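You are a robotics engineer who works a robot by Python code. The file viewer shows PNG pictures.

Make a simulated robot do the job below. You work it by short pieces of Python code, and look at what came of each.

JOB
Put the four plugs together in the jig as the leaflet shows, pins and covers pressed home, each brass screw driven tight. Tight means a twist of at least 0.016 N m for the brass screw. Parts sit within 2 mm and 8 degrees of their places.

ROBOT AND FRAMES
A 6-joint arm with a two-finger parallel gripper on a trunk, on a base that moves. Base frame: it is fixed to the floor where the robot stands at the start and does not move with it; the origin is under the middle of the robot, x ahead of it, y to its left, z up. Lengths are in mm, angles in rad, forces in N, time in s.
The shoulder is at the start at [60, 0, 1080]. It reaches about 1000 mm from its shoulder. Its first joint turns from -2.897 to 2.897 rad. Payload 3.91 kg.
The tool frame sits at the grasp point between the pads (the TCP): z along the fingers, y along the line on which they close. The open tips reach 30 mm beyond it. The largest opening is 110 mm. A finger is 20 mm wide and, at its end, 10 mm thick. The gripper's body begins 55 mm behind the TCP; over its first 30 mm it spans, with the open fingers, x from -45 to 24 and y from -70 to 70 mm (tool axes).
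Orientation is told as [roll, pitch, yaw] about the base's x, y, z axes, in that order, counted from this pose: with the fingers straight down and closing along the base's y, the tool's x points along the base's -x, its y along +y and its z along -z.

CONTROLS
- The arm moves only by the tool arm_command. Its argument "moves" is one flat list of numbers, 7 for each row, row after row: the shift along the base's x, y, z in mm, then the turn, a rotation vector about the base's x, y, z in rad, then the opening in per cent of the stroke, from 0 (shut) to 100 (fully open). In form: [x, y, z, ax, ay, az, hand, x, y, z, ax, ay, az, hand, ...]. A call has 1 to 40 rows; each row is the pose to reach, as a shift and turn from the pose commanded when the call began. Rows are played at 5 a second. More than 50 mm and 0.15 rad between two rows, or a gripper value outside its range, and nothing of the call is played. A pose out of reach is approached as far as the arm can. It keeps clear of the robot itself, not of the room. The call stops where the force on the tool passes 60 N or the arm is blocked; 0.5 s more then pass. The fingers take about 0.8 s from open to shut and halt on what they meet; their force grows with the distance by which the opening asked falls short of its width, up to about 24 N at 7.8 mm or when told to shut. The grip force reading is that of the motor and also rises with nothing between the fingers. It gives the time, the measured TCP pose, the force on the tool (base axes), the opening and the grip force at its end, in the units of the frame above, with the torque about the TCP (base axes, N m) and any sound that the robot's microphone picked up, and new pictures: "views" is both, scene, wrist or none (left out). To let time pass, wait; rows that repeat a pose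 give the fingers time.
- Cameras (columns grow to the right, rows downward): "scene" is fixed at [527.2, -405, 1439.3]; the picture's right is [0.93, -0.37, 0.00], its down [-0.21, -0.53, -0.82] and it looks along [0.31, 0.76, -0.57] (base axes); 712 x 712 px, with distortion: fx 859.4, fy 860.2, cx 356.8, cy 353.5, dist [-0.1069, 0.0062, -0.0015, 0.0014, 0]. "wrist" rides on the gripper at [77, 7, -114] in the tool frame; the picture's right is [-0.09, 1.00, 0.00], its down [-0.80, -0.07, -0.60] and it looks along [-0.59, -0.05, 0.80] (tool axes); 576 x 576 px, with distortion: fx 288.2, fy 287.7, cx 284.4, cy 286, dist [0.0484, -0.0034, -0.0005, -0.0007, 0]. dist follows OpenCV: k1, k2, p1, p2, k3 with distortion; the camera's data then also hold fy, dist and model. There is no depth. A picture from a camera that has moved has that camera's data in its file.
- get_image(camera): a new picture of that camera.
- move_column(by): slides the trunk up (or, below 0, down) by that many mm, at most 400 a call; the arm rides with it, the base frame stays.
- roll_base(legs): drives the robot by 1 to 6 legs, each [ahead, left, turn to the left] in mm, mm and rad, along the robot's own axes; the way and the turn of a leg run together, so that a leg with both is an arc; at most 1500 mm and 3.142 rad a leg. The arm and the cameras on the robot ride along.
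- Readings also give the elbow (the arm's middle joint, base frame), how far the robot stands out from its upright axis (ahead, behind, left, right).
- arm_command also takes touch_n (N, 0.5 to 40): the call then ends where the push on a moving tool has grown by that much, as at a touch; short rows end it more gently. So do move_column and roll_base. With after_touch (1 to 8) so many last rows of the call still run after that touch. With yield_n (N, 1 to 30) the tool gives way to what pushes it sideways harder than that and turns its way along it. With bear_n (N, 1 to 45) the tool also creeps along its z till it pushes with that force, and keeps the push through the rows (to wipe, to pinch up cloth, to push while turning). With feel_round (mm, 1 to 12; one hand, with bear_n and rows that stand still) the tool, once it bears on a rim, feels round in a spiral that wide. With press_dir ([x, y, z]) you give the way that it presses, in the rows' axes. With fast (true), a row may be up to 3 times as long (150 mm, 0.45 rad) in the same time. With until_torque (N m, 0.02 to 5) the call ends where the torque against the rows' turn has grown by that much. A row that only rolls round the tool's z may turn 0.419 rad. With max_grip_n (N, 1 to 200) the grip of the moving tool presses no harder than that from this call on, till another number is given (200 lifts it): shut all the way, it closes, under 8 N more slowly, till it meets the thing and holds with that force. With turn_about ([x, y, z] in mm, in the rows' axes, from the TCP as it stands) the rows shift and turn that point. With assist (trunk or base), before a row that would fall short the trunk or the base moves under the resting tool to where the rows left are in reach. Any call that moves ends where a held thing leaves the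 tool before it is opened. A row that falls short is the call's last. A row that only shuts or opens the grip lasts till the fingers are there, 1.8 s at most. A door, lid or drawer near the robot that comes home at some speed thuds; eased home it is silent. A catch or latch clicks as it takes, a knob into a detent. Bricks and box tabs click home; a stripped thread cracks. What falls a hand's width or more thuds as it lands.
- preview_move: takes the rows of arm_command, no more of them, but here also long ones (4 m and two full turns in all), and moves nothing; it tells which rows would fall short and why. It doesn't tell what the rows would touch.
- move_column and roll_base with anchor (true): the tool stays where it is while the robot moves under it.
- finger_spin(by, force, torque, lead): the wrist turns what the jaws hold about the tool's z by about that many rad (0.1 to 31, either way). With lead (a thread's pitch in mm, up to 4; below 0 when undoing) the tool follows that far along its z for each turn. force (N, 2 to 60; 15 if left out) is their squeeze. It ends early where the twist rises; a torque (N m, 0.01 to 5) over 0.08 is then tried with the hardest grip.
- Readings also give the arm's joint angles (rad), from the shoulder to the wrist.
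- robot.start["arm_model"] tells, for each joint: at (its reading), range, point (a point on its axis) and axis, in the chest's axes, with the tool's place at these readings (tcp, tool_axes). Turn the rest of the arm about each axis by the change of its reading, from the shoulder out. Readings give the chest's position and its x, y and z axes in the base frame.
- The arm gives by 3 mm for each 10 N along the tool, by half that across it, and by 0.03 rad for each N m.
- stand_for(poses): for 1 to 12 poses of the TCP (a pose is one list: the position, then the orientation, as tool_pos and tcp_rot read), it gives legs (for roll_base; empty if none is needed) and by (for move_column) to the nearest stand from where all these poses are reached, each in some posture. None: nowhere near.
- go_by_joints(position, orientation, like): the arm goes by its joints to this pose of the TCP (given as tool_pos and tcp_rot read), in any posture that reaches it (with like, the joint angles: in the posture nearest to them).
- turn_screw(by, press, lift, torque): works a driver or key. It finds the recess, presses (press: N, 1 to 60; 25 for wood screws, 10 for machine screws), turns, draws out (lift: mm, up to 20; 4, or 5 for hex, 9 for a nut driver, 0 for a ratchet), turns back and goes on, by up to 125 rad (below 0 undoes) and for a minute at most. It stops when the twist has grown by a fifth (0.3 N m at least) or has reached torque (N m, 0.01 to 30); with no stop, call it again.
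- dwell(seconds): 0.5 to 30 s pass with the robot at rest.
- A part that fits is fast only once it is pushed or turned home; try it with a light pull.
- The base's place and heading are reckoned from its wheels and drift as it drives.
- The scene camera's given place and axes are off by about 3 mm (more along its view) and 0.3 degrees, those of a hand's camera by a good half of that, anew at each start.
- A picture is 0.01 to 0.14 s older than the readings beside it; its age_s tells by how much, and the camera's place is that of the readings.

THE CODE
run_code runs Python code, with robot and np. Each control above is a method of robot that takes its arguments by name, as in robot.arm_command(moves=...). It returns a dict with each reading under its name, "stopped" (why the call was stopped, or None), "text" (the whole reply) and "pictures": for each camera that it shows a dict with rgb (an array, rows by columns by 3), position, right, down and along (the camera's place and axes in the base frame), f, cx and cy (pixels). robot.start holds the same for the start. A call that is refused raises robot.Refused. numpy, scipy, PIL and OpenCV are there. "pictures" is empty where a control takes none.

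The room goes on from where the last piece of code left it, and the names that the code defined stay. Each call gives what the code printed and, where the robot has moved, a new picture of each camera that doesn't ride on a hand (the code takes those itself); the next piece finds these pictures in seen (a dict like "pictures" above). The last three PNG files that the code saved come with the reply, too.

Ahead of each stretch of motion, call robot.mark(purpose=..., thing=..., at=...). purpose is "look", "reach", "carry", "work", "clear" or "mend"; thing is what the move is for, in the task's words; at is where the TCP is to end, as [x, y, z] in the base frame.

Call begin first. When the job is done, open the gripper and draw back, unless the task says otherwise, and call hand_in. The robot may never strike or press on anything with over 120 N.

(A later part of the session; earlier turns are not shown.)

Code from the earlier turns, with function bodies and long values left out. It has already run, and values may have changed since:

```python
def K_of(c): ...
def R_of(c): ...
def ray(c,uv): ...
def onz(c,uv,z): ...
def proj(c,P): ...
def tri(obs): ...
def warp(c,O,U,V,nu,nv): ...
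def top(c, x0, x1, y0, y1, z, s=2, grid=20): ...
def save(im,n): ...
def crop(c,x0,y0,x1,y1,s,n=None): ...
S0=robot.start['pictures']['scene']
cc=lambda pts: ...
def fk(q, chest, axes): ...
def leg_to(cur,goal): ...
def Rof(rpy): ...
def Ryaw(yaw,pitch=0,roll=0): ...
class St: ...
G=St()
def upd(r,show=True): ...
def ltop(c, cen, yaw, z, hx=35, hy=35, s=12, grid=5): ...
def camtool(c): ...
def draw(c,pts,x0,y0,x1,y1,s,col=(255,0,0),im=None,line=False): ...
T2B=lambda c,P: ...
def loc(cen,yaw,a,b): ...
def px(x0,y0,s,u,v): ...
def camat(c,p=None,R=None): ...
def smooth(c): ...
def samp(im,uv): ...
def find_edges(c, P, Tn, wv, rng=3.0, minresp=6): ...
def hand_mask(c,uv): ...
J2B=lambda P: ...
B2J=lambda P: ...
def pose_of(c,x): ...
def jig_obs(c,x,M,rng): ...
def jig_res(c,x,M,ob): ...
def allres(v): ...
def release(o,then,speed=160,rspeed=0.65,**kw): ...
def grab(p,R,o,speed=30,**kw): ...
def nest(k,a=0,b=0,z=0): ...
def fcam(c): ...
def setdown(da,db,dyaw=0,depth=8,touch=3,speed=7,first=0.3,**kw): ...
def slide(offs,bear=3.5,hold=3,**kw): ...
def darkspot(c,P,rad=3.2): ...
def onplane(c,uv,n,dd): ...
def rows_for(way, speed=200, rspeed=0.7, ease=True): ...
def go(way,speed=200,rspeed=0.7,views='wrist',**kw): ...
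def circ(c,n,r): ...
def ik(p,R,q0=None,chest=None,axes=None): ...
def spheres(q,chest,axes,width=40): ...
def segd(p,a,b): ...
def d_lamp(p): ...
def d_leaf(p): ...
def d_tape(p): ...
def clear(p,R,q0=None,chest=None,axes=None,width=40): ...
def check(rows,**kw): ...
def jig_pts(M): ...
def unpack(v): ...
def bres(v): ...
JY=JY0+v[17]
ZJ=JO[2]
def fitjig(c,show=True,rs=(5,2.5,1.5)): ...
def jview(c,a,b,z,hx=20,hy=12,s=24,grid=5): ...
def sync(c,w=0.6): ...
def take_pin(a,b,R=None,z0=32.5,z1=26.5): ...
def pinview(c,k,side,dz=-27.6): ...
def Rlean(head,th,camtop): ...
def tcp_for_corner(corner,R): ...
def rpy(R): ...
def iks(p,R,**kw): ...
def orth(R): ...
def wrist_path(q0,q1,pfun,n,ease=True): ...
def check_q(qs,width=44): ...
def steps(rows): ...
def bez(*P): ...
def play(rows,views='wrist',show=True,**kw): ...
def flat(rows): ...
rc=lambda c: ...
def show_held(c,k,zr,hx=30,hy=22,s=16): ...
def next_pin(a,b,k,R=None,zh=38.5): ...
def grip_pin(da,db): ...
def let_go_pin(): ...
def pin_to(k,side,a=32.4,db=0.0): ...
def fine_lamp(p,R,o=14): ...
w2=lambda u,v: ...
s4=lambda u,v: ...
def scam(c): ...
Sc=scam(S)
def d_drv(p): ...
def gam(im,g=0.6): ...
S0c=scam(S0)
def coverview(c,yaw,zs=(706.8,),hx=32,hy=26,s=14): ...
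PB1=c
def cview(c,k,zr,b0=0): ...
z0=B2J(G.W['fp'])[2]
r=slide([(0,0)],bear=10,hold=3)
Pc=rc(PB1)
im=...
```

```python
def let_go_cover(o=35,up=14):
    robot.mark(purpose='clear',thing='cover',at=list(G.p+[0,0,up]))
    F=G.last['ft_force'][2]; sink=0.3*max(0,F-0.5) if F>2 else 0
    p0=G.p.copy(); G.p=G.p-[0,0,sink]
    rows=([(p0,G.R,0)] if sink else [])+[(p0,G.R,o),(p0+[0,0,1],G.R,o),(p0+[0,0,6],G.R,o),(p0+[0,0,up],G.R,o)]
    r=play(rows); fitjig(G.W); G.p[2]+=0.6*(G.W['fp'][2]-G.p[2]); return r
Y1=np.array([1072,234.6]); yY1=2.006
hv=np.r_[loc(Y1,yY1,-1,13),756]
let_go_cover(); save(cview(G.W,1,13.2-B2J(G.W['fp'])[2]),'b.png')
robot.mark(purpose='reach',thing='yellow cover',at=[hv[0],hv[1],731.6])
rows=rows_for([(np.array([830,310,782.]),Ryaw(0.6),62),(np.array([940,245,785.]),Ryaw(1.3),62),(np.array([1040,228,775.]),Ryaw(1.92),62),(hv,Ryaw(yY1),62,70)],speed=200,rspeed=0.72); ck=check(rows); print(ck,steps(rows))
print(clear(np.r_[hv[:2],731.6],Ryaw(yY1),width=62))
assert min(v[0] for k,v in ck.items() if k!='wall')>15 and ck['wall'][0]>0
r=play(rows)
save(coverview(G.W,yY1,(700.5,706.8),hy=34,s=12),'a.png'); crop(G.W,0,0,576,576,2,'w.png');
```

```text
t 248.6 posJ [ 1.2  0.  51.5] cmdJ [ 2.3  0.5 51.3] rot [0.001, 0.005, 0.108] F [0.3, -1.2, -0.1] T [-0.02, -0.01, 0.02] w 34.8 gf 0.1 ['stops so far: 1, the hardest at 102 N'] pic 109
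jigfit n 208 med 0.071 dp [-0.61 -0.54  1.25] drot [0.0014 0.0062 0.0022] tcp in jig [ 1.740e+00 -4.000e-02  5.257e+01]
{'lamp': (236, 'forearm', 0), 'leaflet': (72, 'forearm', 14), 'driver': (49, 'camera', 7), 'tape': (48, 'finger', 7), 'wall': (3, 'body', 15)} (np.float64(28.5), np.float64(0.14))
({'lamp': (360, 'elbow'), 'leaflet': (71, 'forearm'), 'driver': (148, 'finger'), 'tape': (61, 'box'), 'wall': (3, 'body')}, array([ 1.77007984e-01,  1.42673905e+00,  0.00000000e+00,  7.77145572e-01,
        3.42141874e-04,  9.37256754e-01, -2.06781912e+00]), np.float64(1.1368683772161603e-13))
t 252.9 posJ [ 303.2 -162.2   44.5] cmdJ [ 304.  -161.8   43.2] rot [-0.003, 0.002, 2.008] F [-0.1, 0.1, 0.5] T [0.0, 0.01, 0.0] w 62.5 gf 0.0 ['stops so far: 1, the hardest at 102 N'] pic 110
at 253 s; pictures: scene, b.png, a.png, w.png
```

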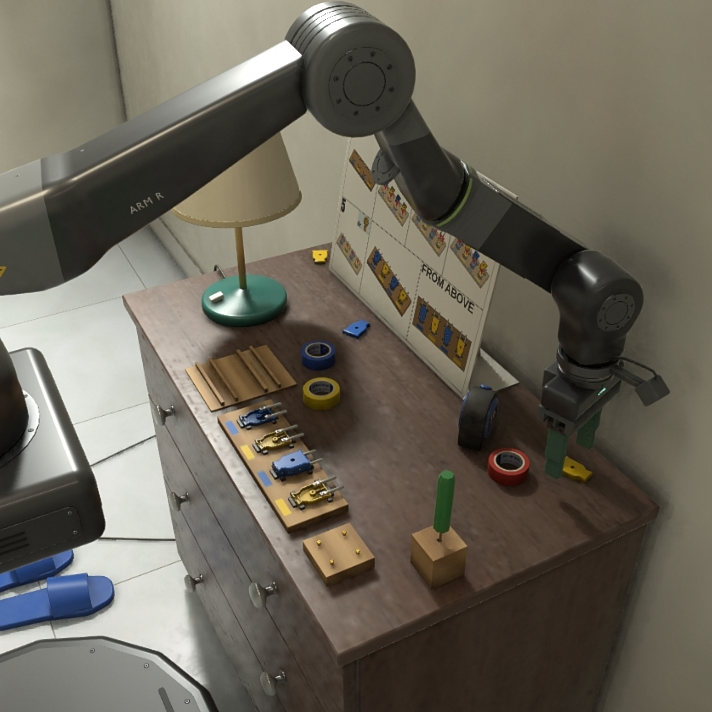

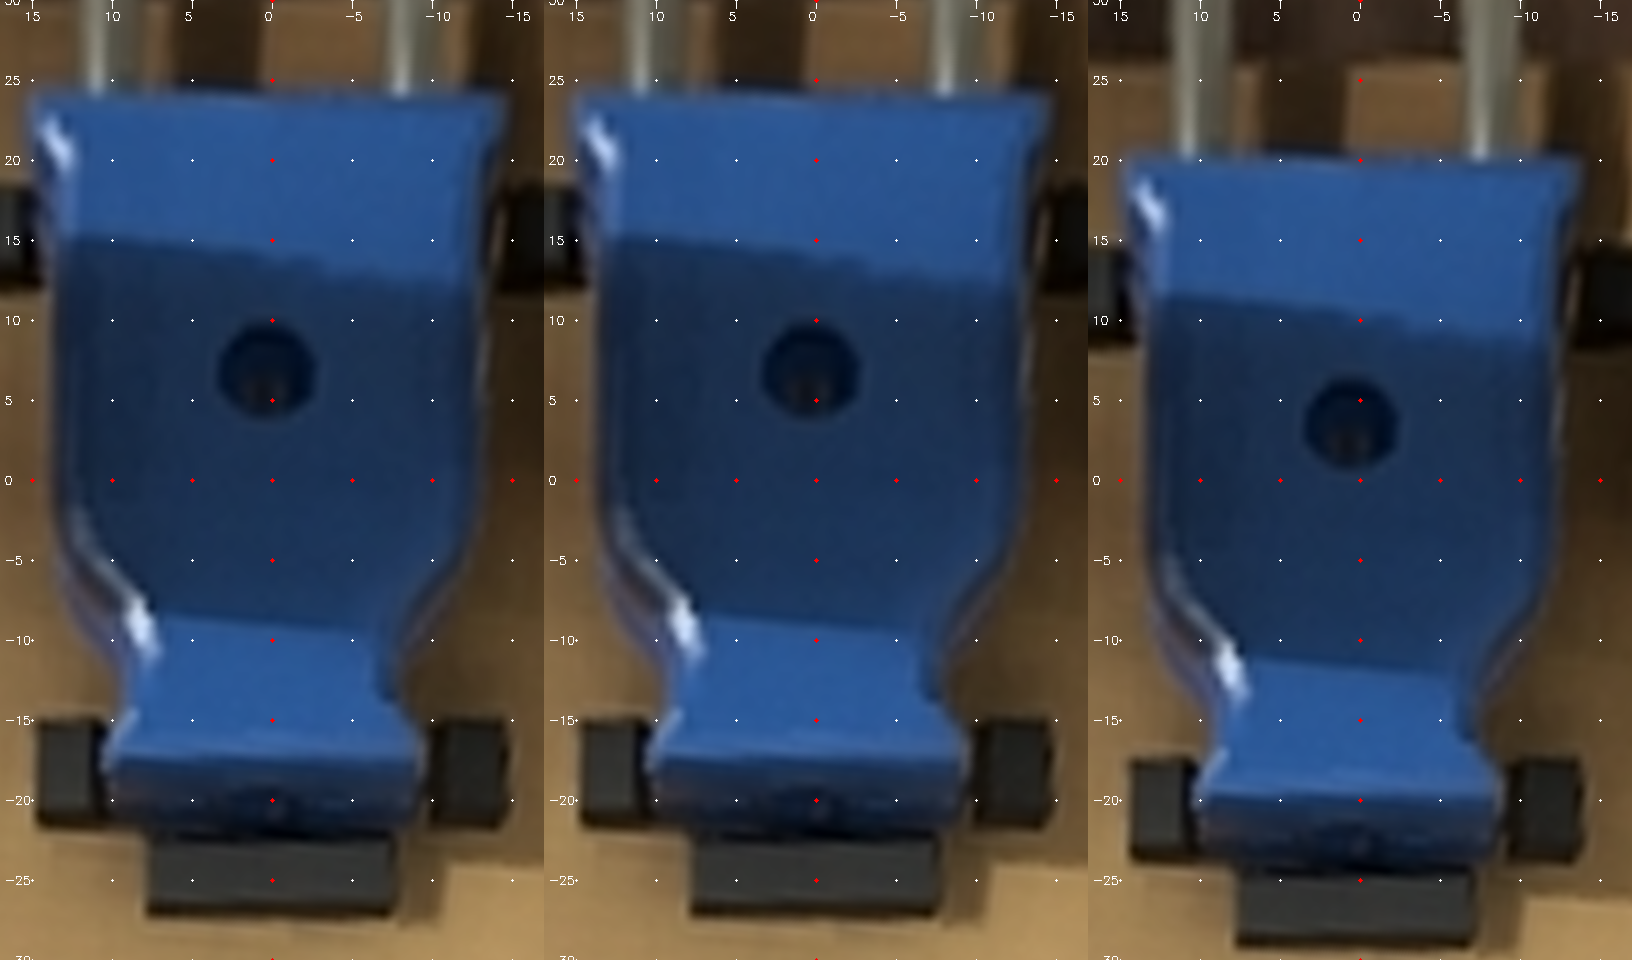

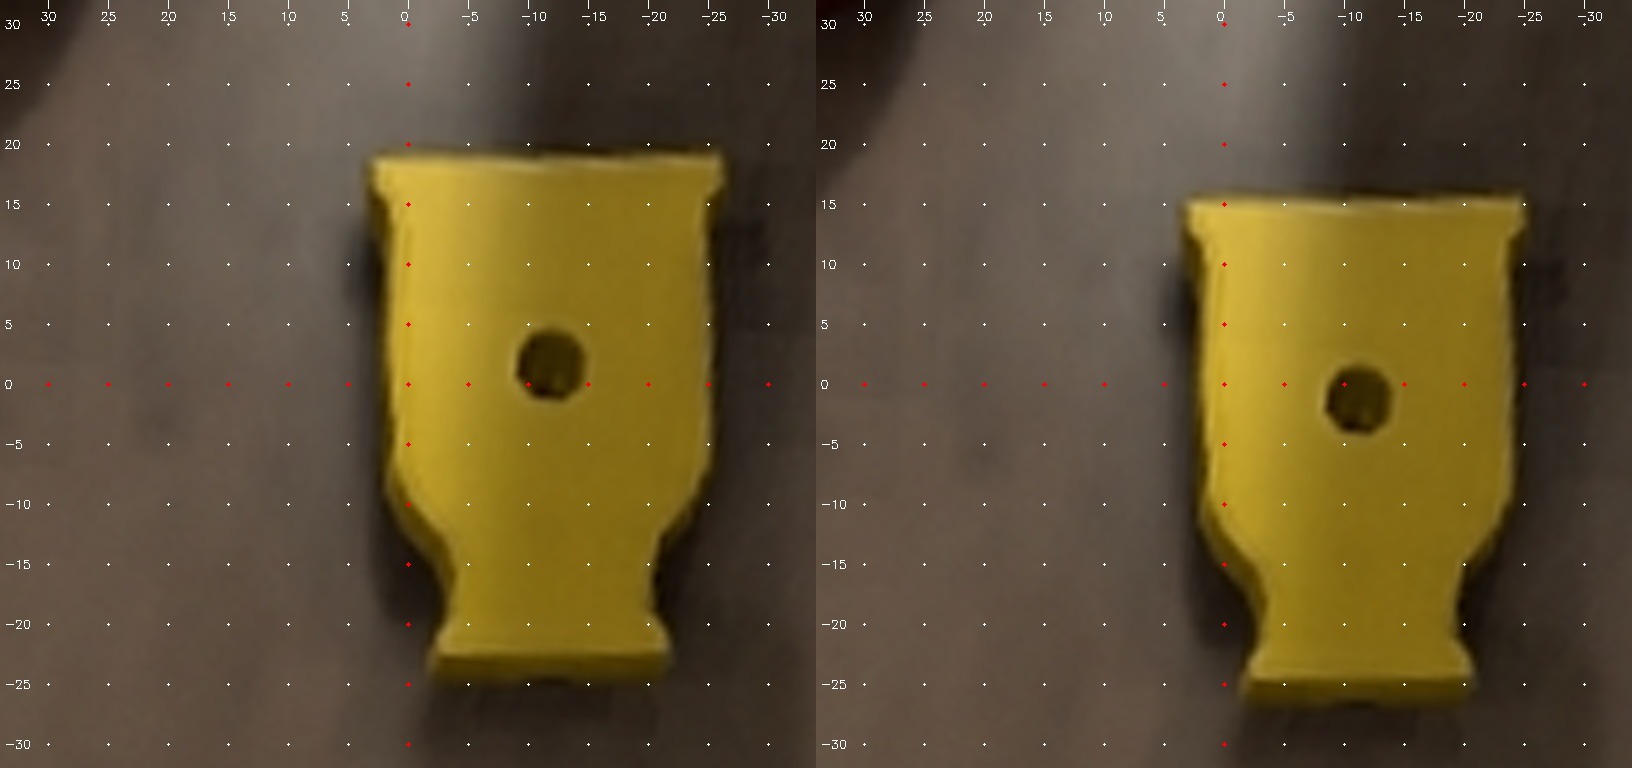

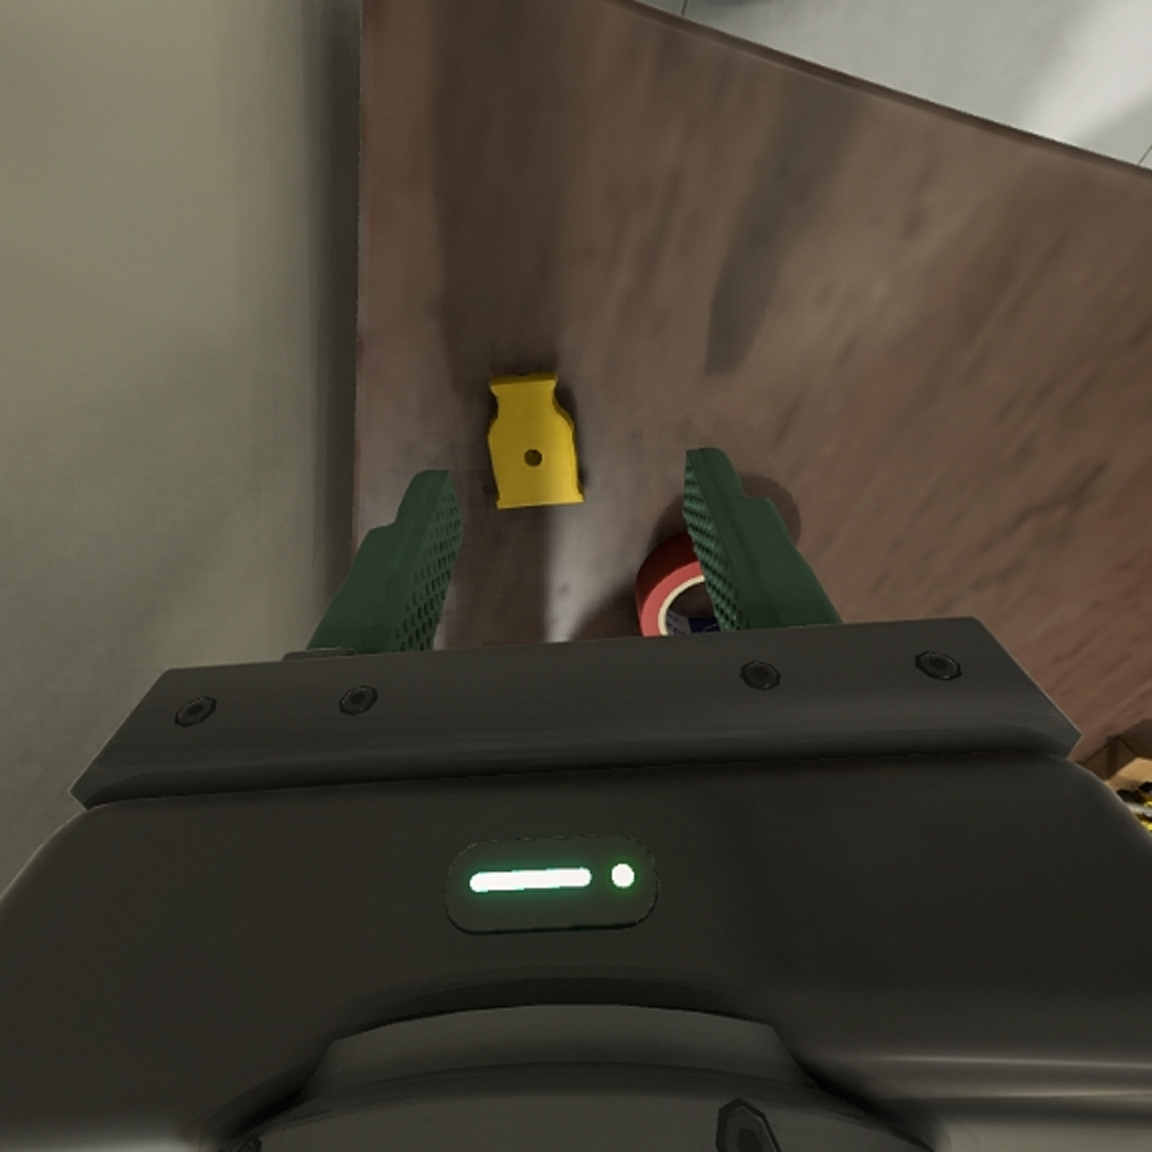

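```python
c=G.W; pm=(c['cp']+c['tp'])/2
g=np.r_[loc(pm,yY1,-2.3,0.0),731.2]; Rg=Ryaw(yY1+.005); print(g,clear(g,Rg)[0])
robot.mark(purpose='reach',thing='yellow cover',at=list(g))
rows=rows_for([(g+[0,0,9],Rg,62,60),(g,Rg,62,30)]); rows+=[(g,Rg,48),(g,Rg,36),(g,Rg,0)]
r=play(rows); assert 23<r['width']<29
save(coverview(G.W,yY1,(700.5,707.)),'b.png')
t=nest(0,2.3,0.2,44.5)
robot.mark(purpose='carry',thing='yellow cover',at=list(t-[0,0,7]))
rows=rows_for([(g+[-6,0,22],Rg,0,90),(np.array([1030,228,775.]),Ryaw(1.85),0),(np.array([930,262,780.]),Ryaw(1.2),0),(t+[20,0,14],Ryaw(JY+.08),0),(t+[3,0,7],Ryaw(JY),0,90),(t,Ryaw(JY),0,45)],speed=200,rspeed=0.72); ck=check(rows); print(ck,steps(rows))
assert min(v[0] for k,v in ck.items() if k!='wall')>15 and ck['wall'][0]>0
r=play(rows); fitjig(G.W)
save(cview(G.W,0,-24.6),'a.png')
```

```text
[1061.23636902  225.87063612  731.2       ] {'lamp': (362, 'elbow'), 'leaflet': (74, 'forearm'), 'driver': (150, 'body'), 'tape': (62, 'box'), 'wall': (3, 'body')}
t 255.1 posJ [ 304.4 -165.3   18.2] cmdJ [ 304.4 -164.2   18.4] rot [0.002, 0.0, 2.017] F [-0.2, 0.5, 0.9] T [0.03, -0.05, 0.01] w 26.6 gf 24.3 ['mean force: [-0.06, -0.19, 0.49]', 'stops so far: 1, the hardest at 102 N'] pic 111
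{'lamp': (278, 'forearm', 16), 'leaflet': (74, 'forearm', 0), 'driver': (47, 'camera', 8), 'tape': (36, 'finger', 5), 'wall': (5, 'body', 0)} (np.float64(28.5), np.float64(0.142))
t 258.9 posJ [  3.1 -54.1  42.7] cmdJ [  2.3 -54.7  44.5] rot [0.003, 0.007, 0.107] F [-0.9, 0.2, -0.1] T [0.0, 0.0, 0.02] w 26.6 gf 24.1 ['stops so far: 1, the hardest at 102 N'] pic 112
jigfit n 150 med 0.076 dp [ 1.14  0.18 -0.77] drot [0.008  0.0074 0.0009] tcp in jig [  3.44 -54.51  43.73]
at 259 s; pictures: scene, b.png, a.png
```

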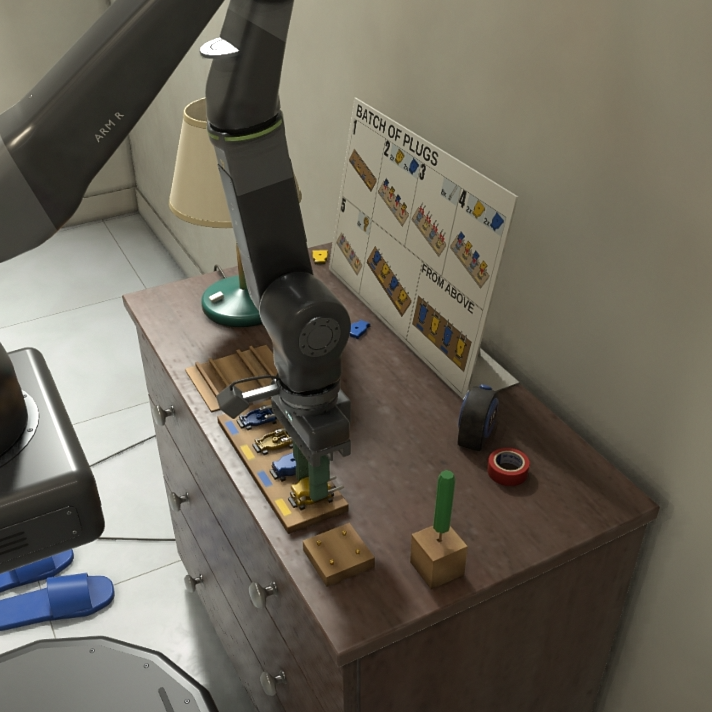

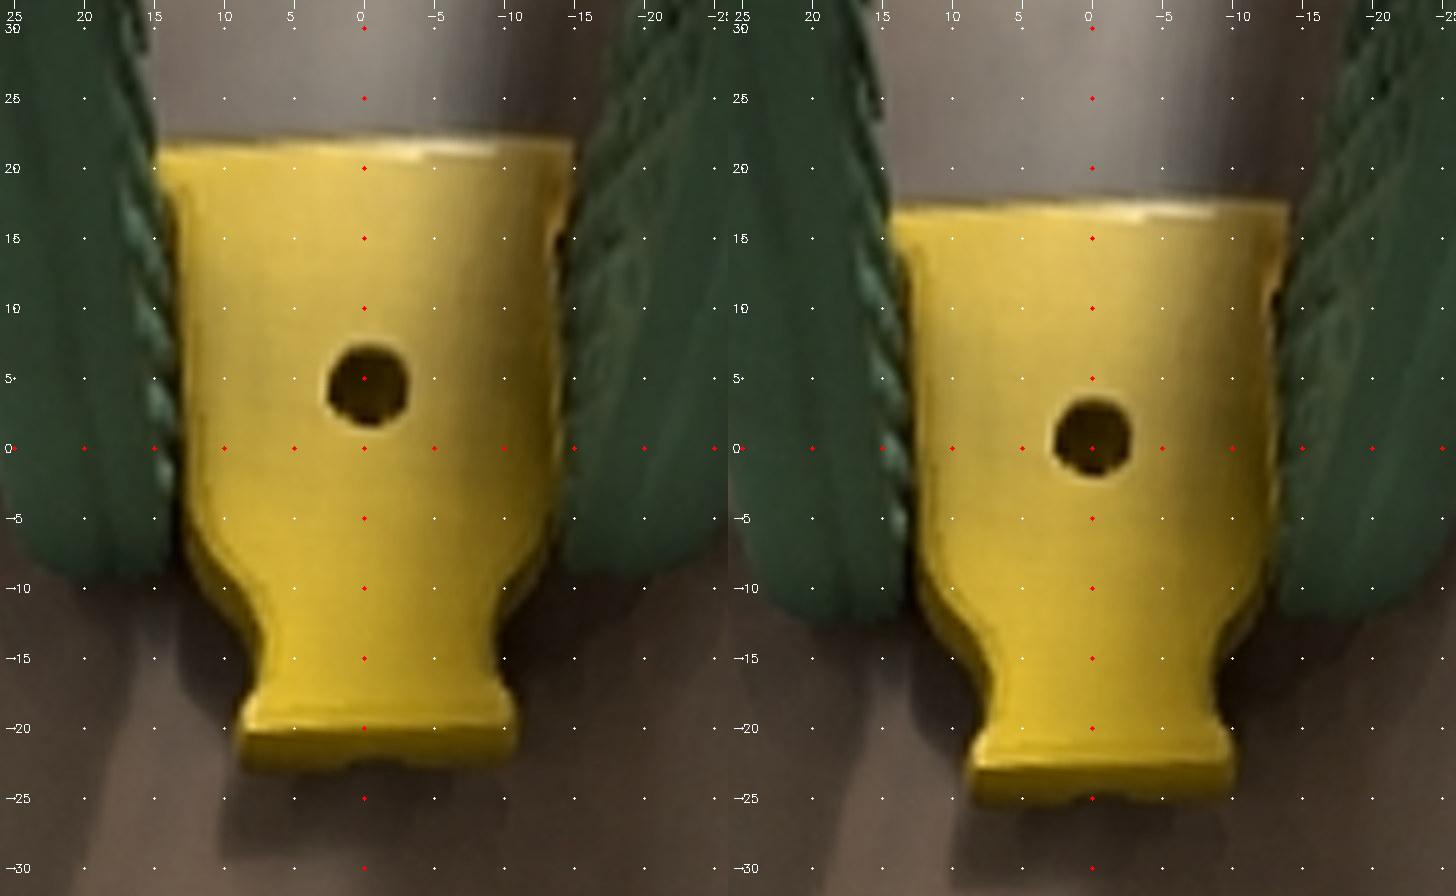

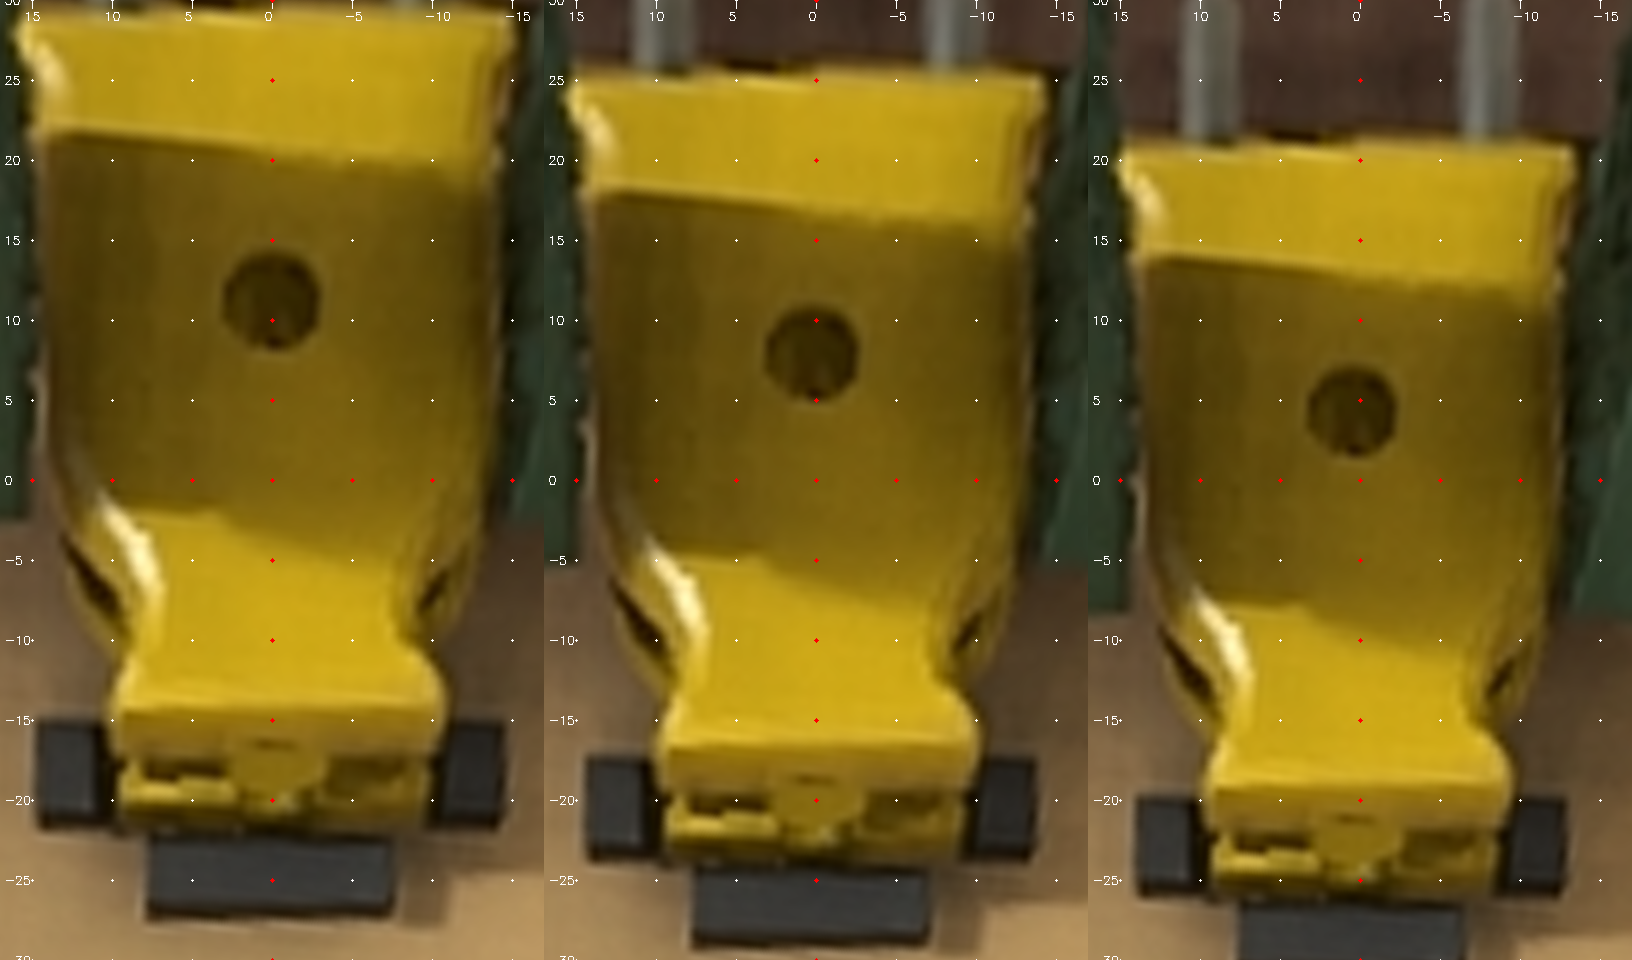

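```python
robot.mark(purpose='work',thing='yellow cover',at=list(nest(0,2.0,0,37.5)))
r=setdown(-0.35,-0.25,dyaw=-0.013,depth=11,touch=8,speed=8)
print(r.get('heard'))
save(cview(G.W,0,-24.2),'a.png')
```

```text
t 261.2 posJ [  2.  -54.7  39.3] cmdJ [  1.9 -54.9  39.3] rot [0.002, 0.007, 0.1] F [-0.4, -0.1, 4.7] T [-0.05, -0.06, 0.03] w 26.6 gf 23.7 ['stops so far: 1, the hardest at 102 N', 'stopped in row 9: the force on the tool changed by as much as was aske'] pic 113
jigfit n 151 med 0.08 dp [ 0.67  1.18 -0.44] drot [0.0055 0.0071 0.0061] tcp in jig [  2.62 -53.76  38.88]
None
at 261 s; pictures: scene, a.png
```

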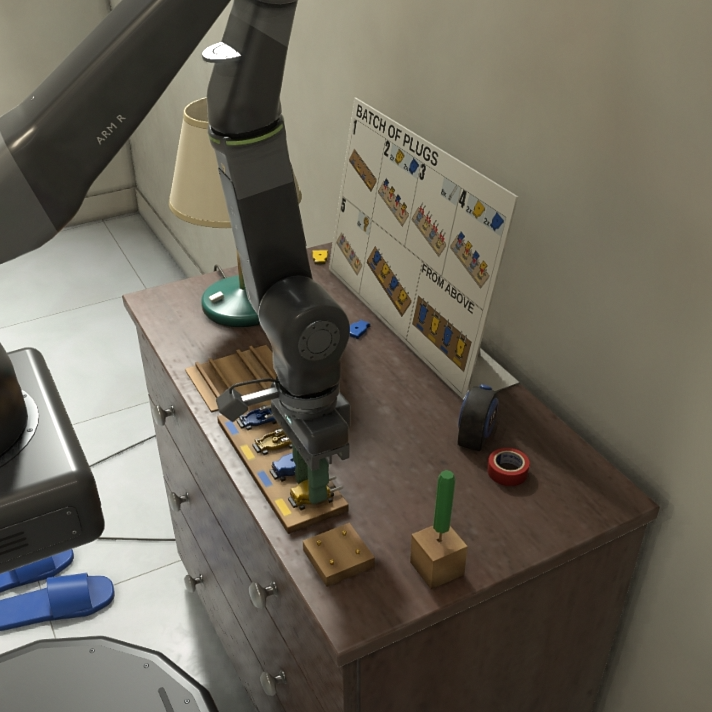

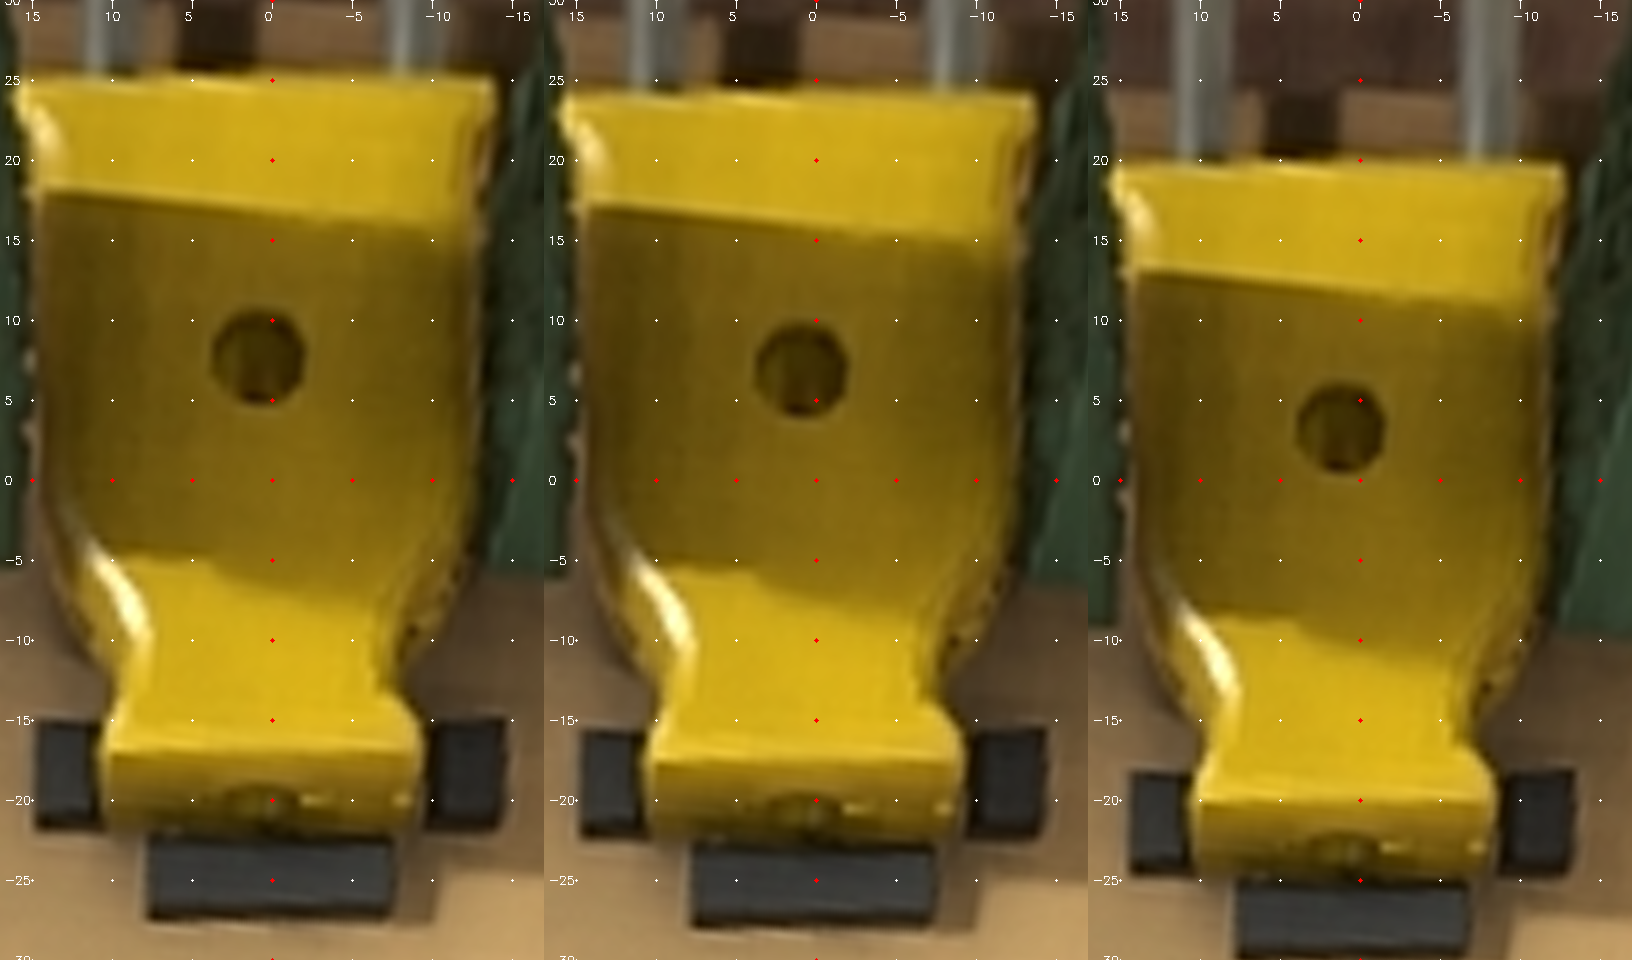

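```python
r=slide([(0,-0.4),(0,-0.8),(0,-1.0)],bear=6,hold=3)
print(r.get('heard'))
save(cview(G.W,0,-24.2),'a.png')
```

```text
t 262.6 posJ [  2.9 -54.4  36.7] cmdJ [  1.9 -55.9  36.7] rot [0.003, 0.007, 0.1] F [1.7, 0.6, 0.2] T [-0.01, -0.05, 0.02] w 26.6 gf 24.2 ['mean force: [0.43, 0.63, 3.38]', 'heard: snap', 'stops so far: 1, the hardest at 102 N'] pic 114
jigfit n 151 med 0.078 dp [0.7  0.95 0.64] drot [0.0066 0.0068 0.0064] tcp in jig [  2.65 -54.99  37.35]
snap
at 263 s; pictures: scene, a.png
```

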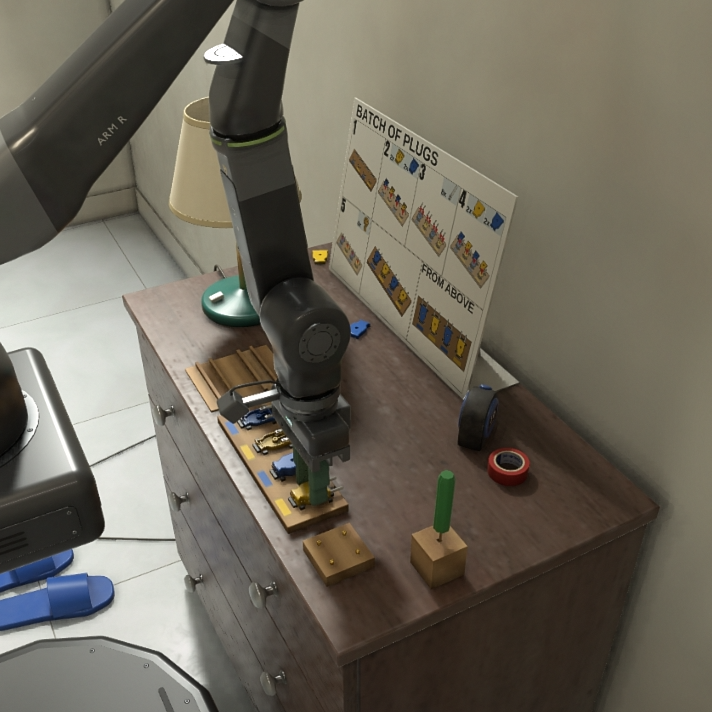

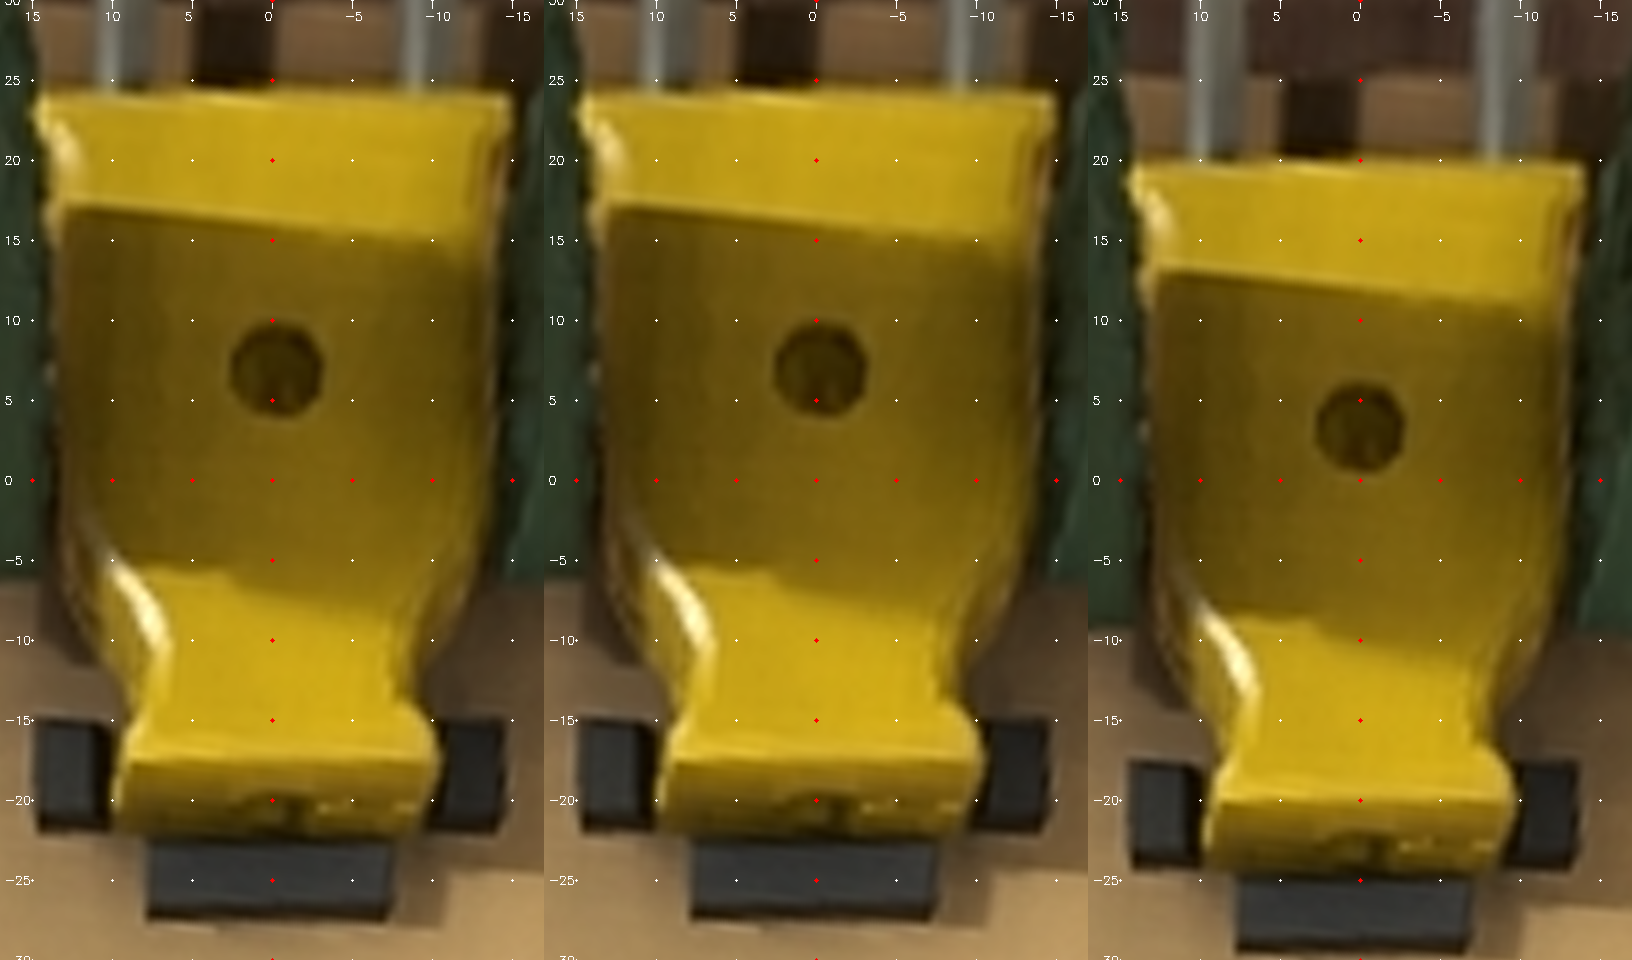

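```python
for u in[(0,920),(215,877),(350,862),(420,835),(456,785)]:
    P=onz(Sc,px(0,400,4,*u),0); print('slipper',P.round(0),B2J(P).round(0))
# base outline check: far top edge of the base
for z in (200,250,300):
    print(z,[np.linalg.norm(onz(Sc,px(0,400,4,*u),z)[:2]-[328.8,328.4]).round(0) for u in[(150,962),(415,945),(645,1008),(830,1160)]])
print(B2J([328.8,328.4,0]))
# leaflet's left edge in the corrected scene camera and in wrist pictures
save(gam(crop(S0,300,200,380,300,10)),'a.png')
for i in (15,21,22,99):
    c=G.pics[i]; print(i,proj(rc(c),np.array([[967,824,700.5],[967.5,877,706],[939,633,706],[1011,407,700.5]])).round(0))
crop(G.pics[15],0,0,576,576,2,'b.png');crop(G.pics[21],0,0,576,576,2,'w.png');
```

```text
slipper [243. 861.   0.] [-441.  555. -713.]
slipper [352. 850.  -0.] [-333.  533. -713.]
slipper [420. 835.   0.] [-267.  511. -713.]
slipper [458. 840.   0.] [-230.  511. -713.]
slipper [481. 866.   0.] [-204.  535. -713.]
200 [np.float64(311.0), np.float64(307.0), np.float64(301.0), np.float64(291.0)]
250 [np.float64(270.0), np.float64(271.0), np.float64(275.0), np.float64(277.0)]
300 [np.float64(228.0), np.float64(238.0), np.float64(252.0), np.float64(267.0)]
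[-412.79828336   16.55372858 -712.78722042]
15 [[303. 488.]
 [306. 507.]
 [315. 413.]
 [151. 185.]]
21 [[795. 274.]
 [908. 282.]
 [493. 229.]
 [129. 308.]]
22 [[   830.    292.]
 [-10000. -10000.]
 [   516.    241.]
 [   122.    317.]]
99 [[472. 396.]
 [528. 403.]
 [288. 383.]
 [ 81. 415.]]
at 263 s; pictures: a.png, b.png, w.png
```

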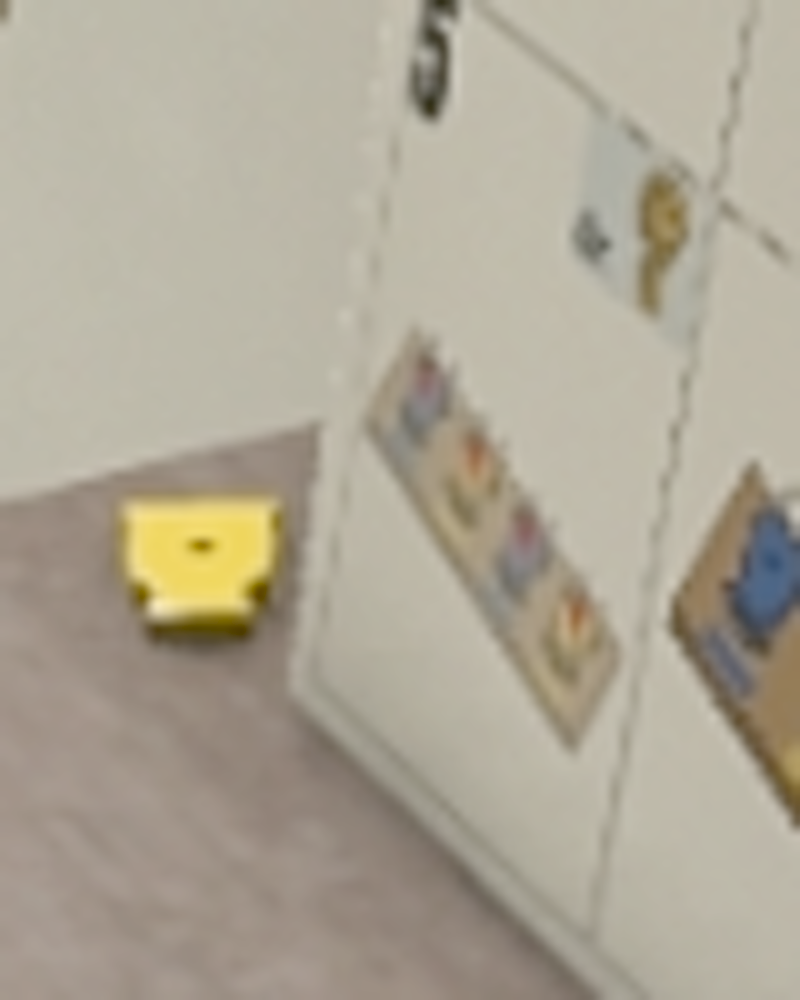

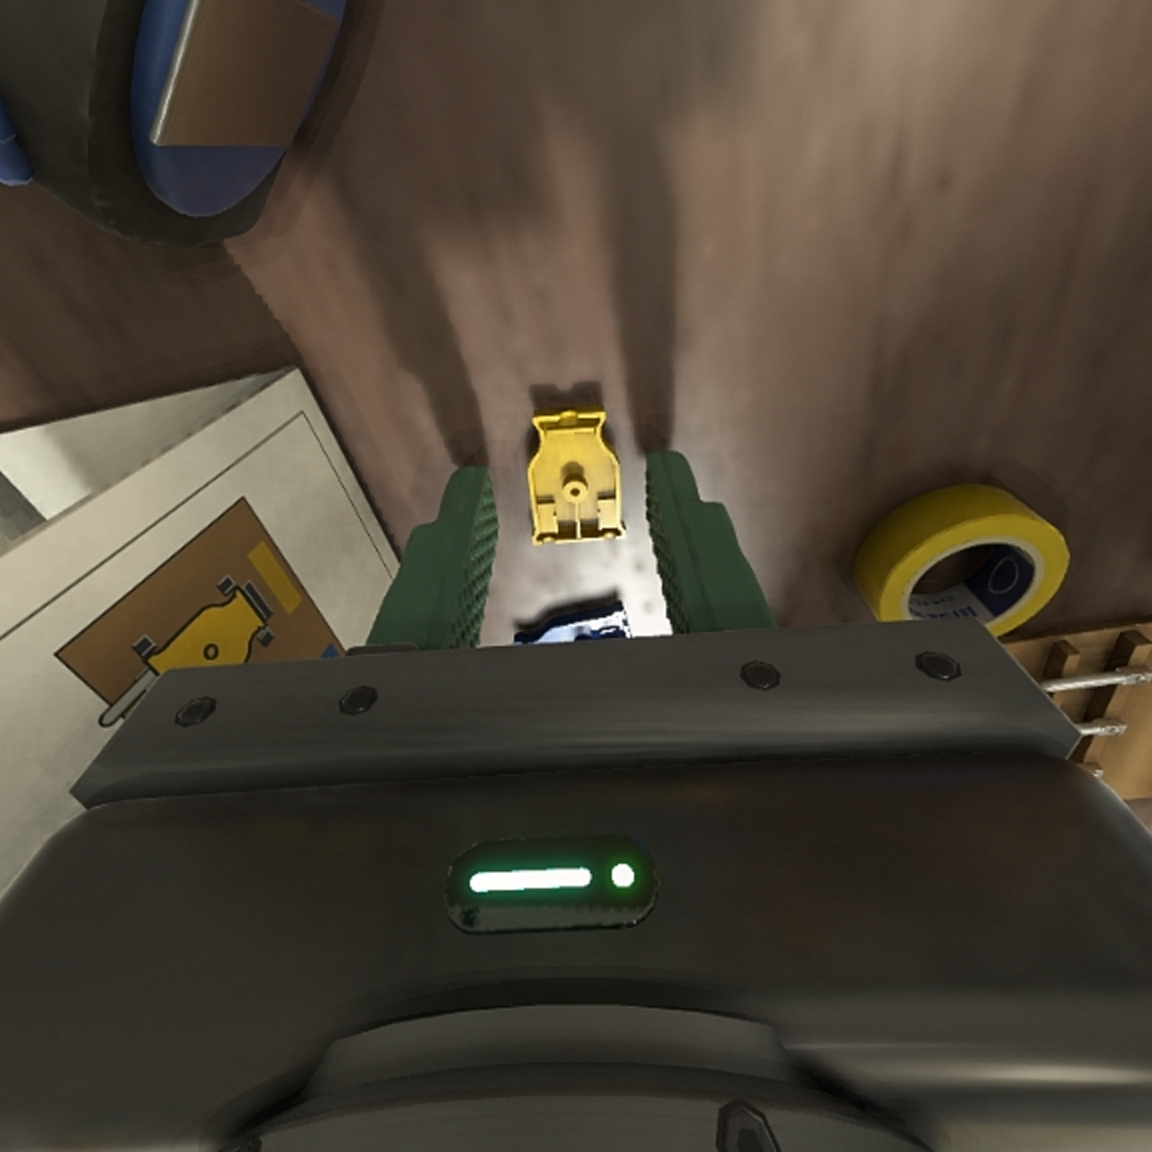

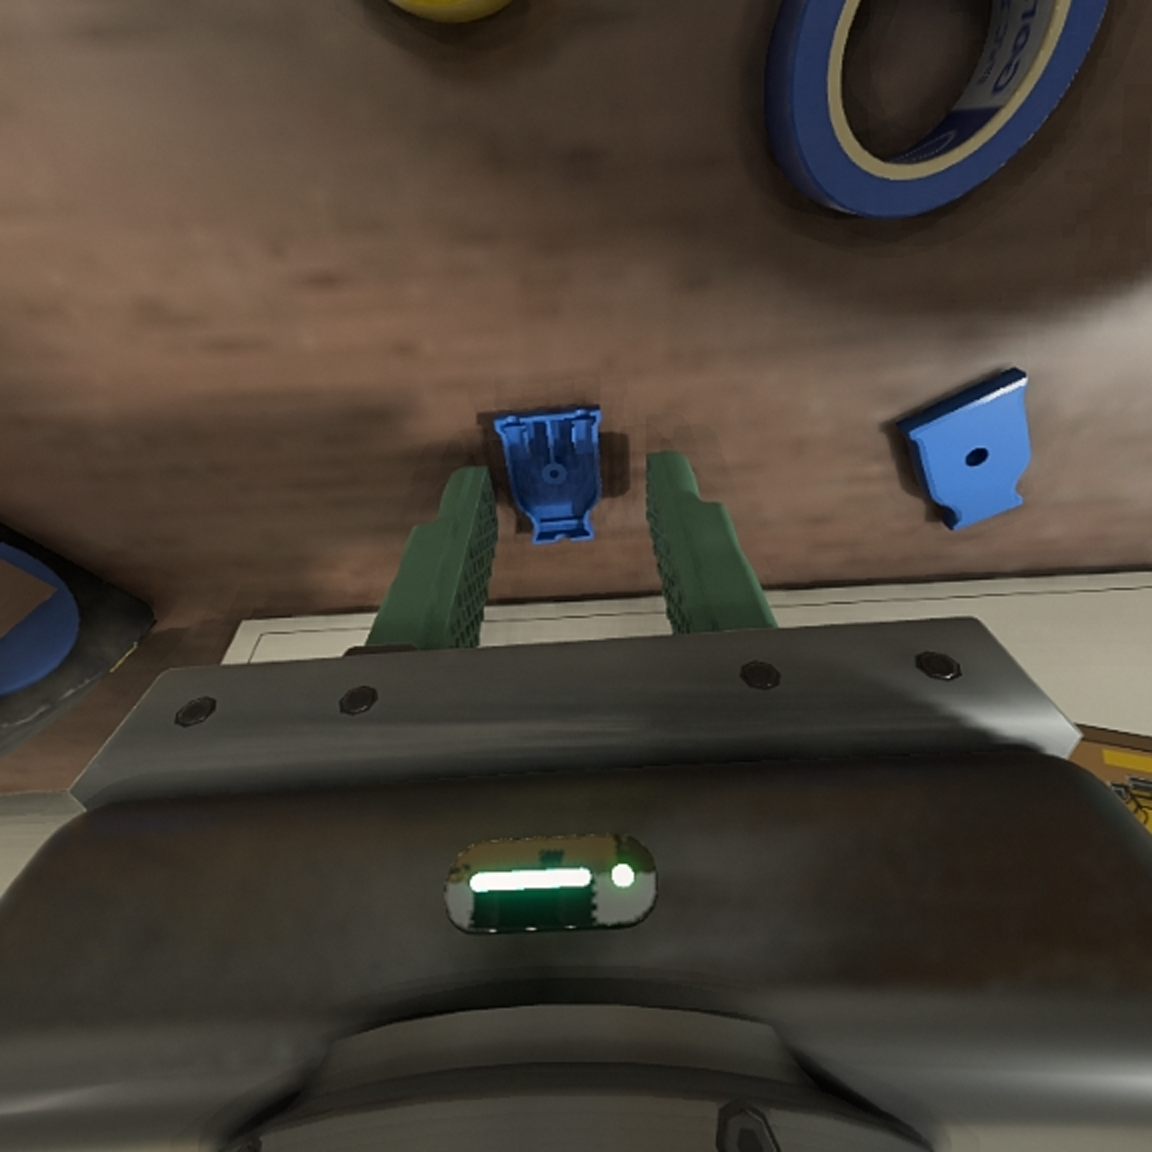

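```python
c=rc(G.pics[21])
print('hole',onz(c,w2(976,456),707).round(1))
for u in[(243,621),(780,590),(1150,571)]:
    P=onz(c,w2(*u),700.5); print(P.round(1),B2J(P).round(1))
c15=rc(G.pics[15]); P=onz(c15,w2(298,368),700.5); print(P.round(1),B2J(P).round(1))
P=onz(S0c,px(300,200,10,290,692),700.5); print('left corner',P.round(1),B2J(P).round(1))
P=onz(S0c,px(300,200,10,201,545),707); print('Y2 hole',P.round(1),B2J(P).round(1))
for u in[(0,500),(322,423)]:
    P=onz(S0c,px(300,200,10,*u),700.5); print('chest end',P.round(1),B2J(P).round(1))
save(ltop(c,[939,633],0.51,707,hx=30,hy=25,s=14),'a.png')
# lamp from the last close picture
c99=rc(G.pics[99])
print(tri([(c99,w2(1068,598)),(S0c,px(0,100,4,972,755))]))
print(tri([(c99,w2(1068,598)),(rc(G.pics[94]),proj(rc(G.pics[94]),[800,775,738]))]) if False else '')
crop(G.pics[94],376,100,576,400,4,'b.png');
```

```text
hole [937.8 628.7 707. ]
[1013.2  400.8  700.5] [275.4  14.9 -12.3]
[992.1 590.4 700.5] [274.9 205.6 -12.3]
[979.8 706.8 700.5] [275.1 322.8 -12.3]
[1012.   406.5  700.5] [274.8  20.7 -12.3]
left corner [967.  830.7 700.5] [275.8 447.3 -12.3]
Y2 hole [967.  875.6 707. ] [280.5 491.9  -5.8]
chest end [942.9 916.7 700.5] [261.1 535.4 -12.3]
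chest end [1007.5  922.7  700.5] [325.9 534.4 -12.3]
(array([796.59288844, 765.65581632, 736.05842208]), [array([-1.6, -1.8]), array([ 0.2, -0.7])])
at 263 s; pictures: a.png, b.png
```

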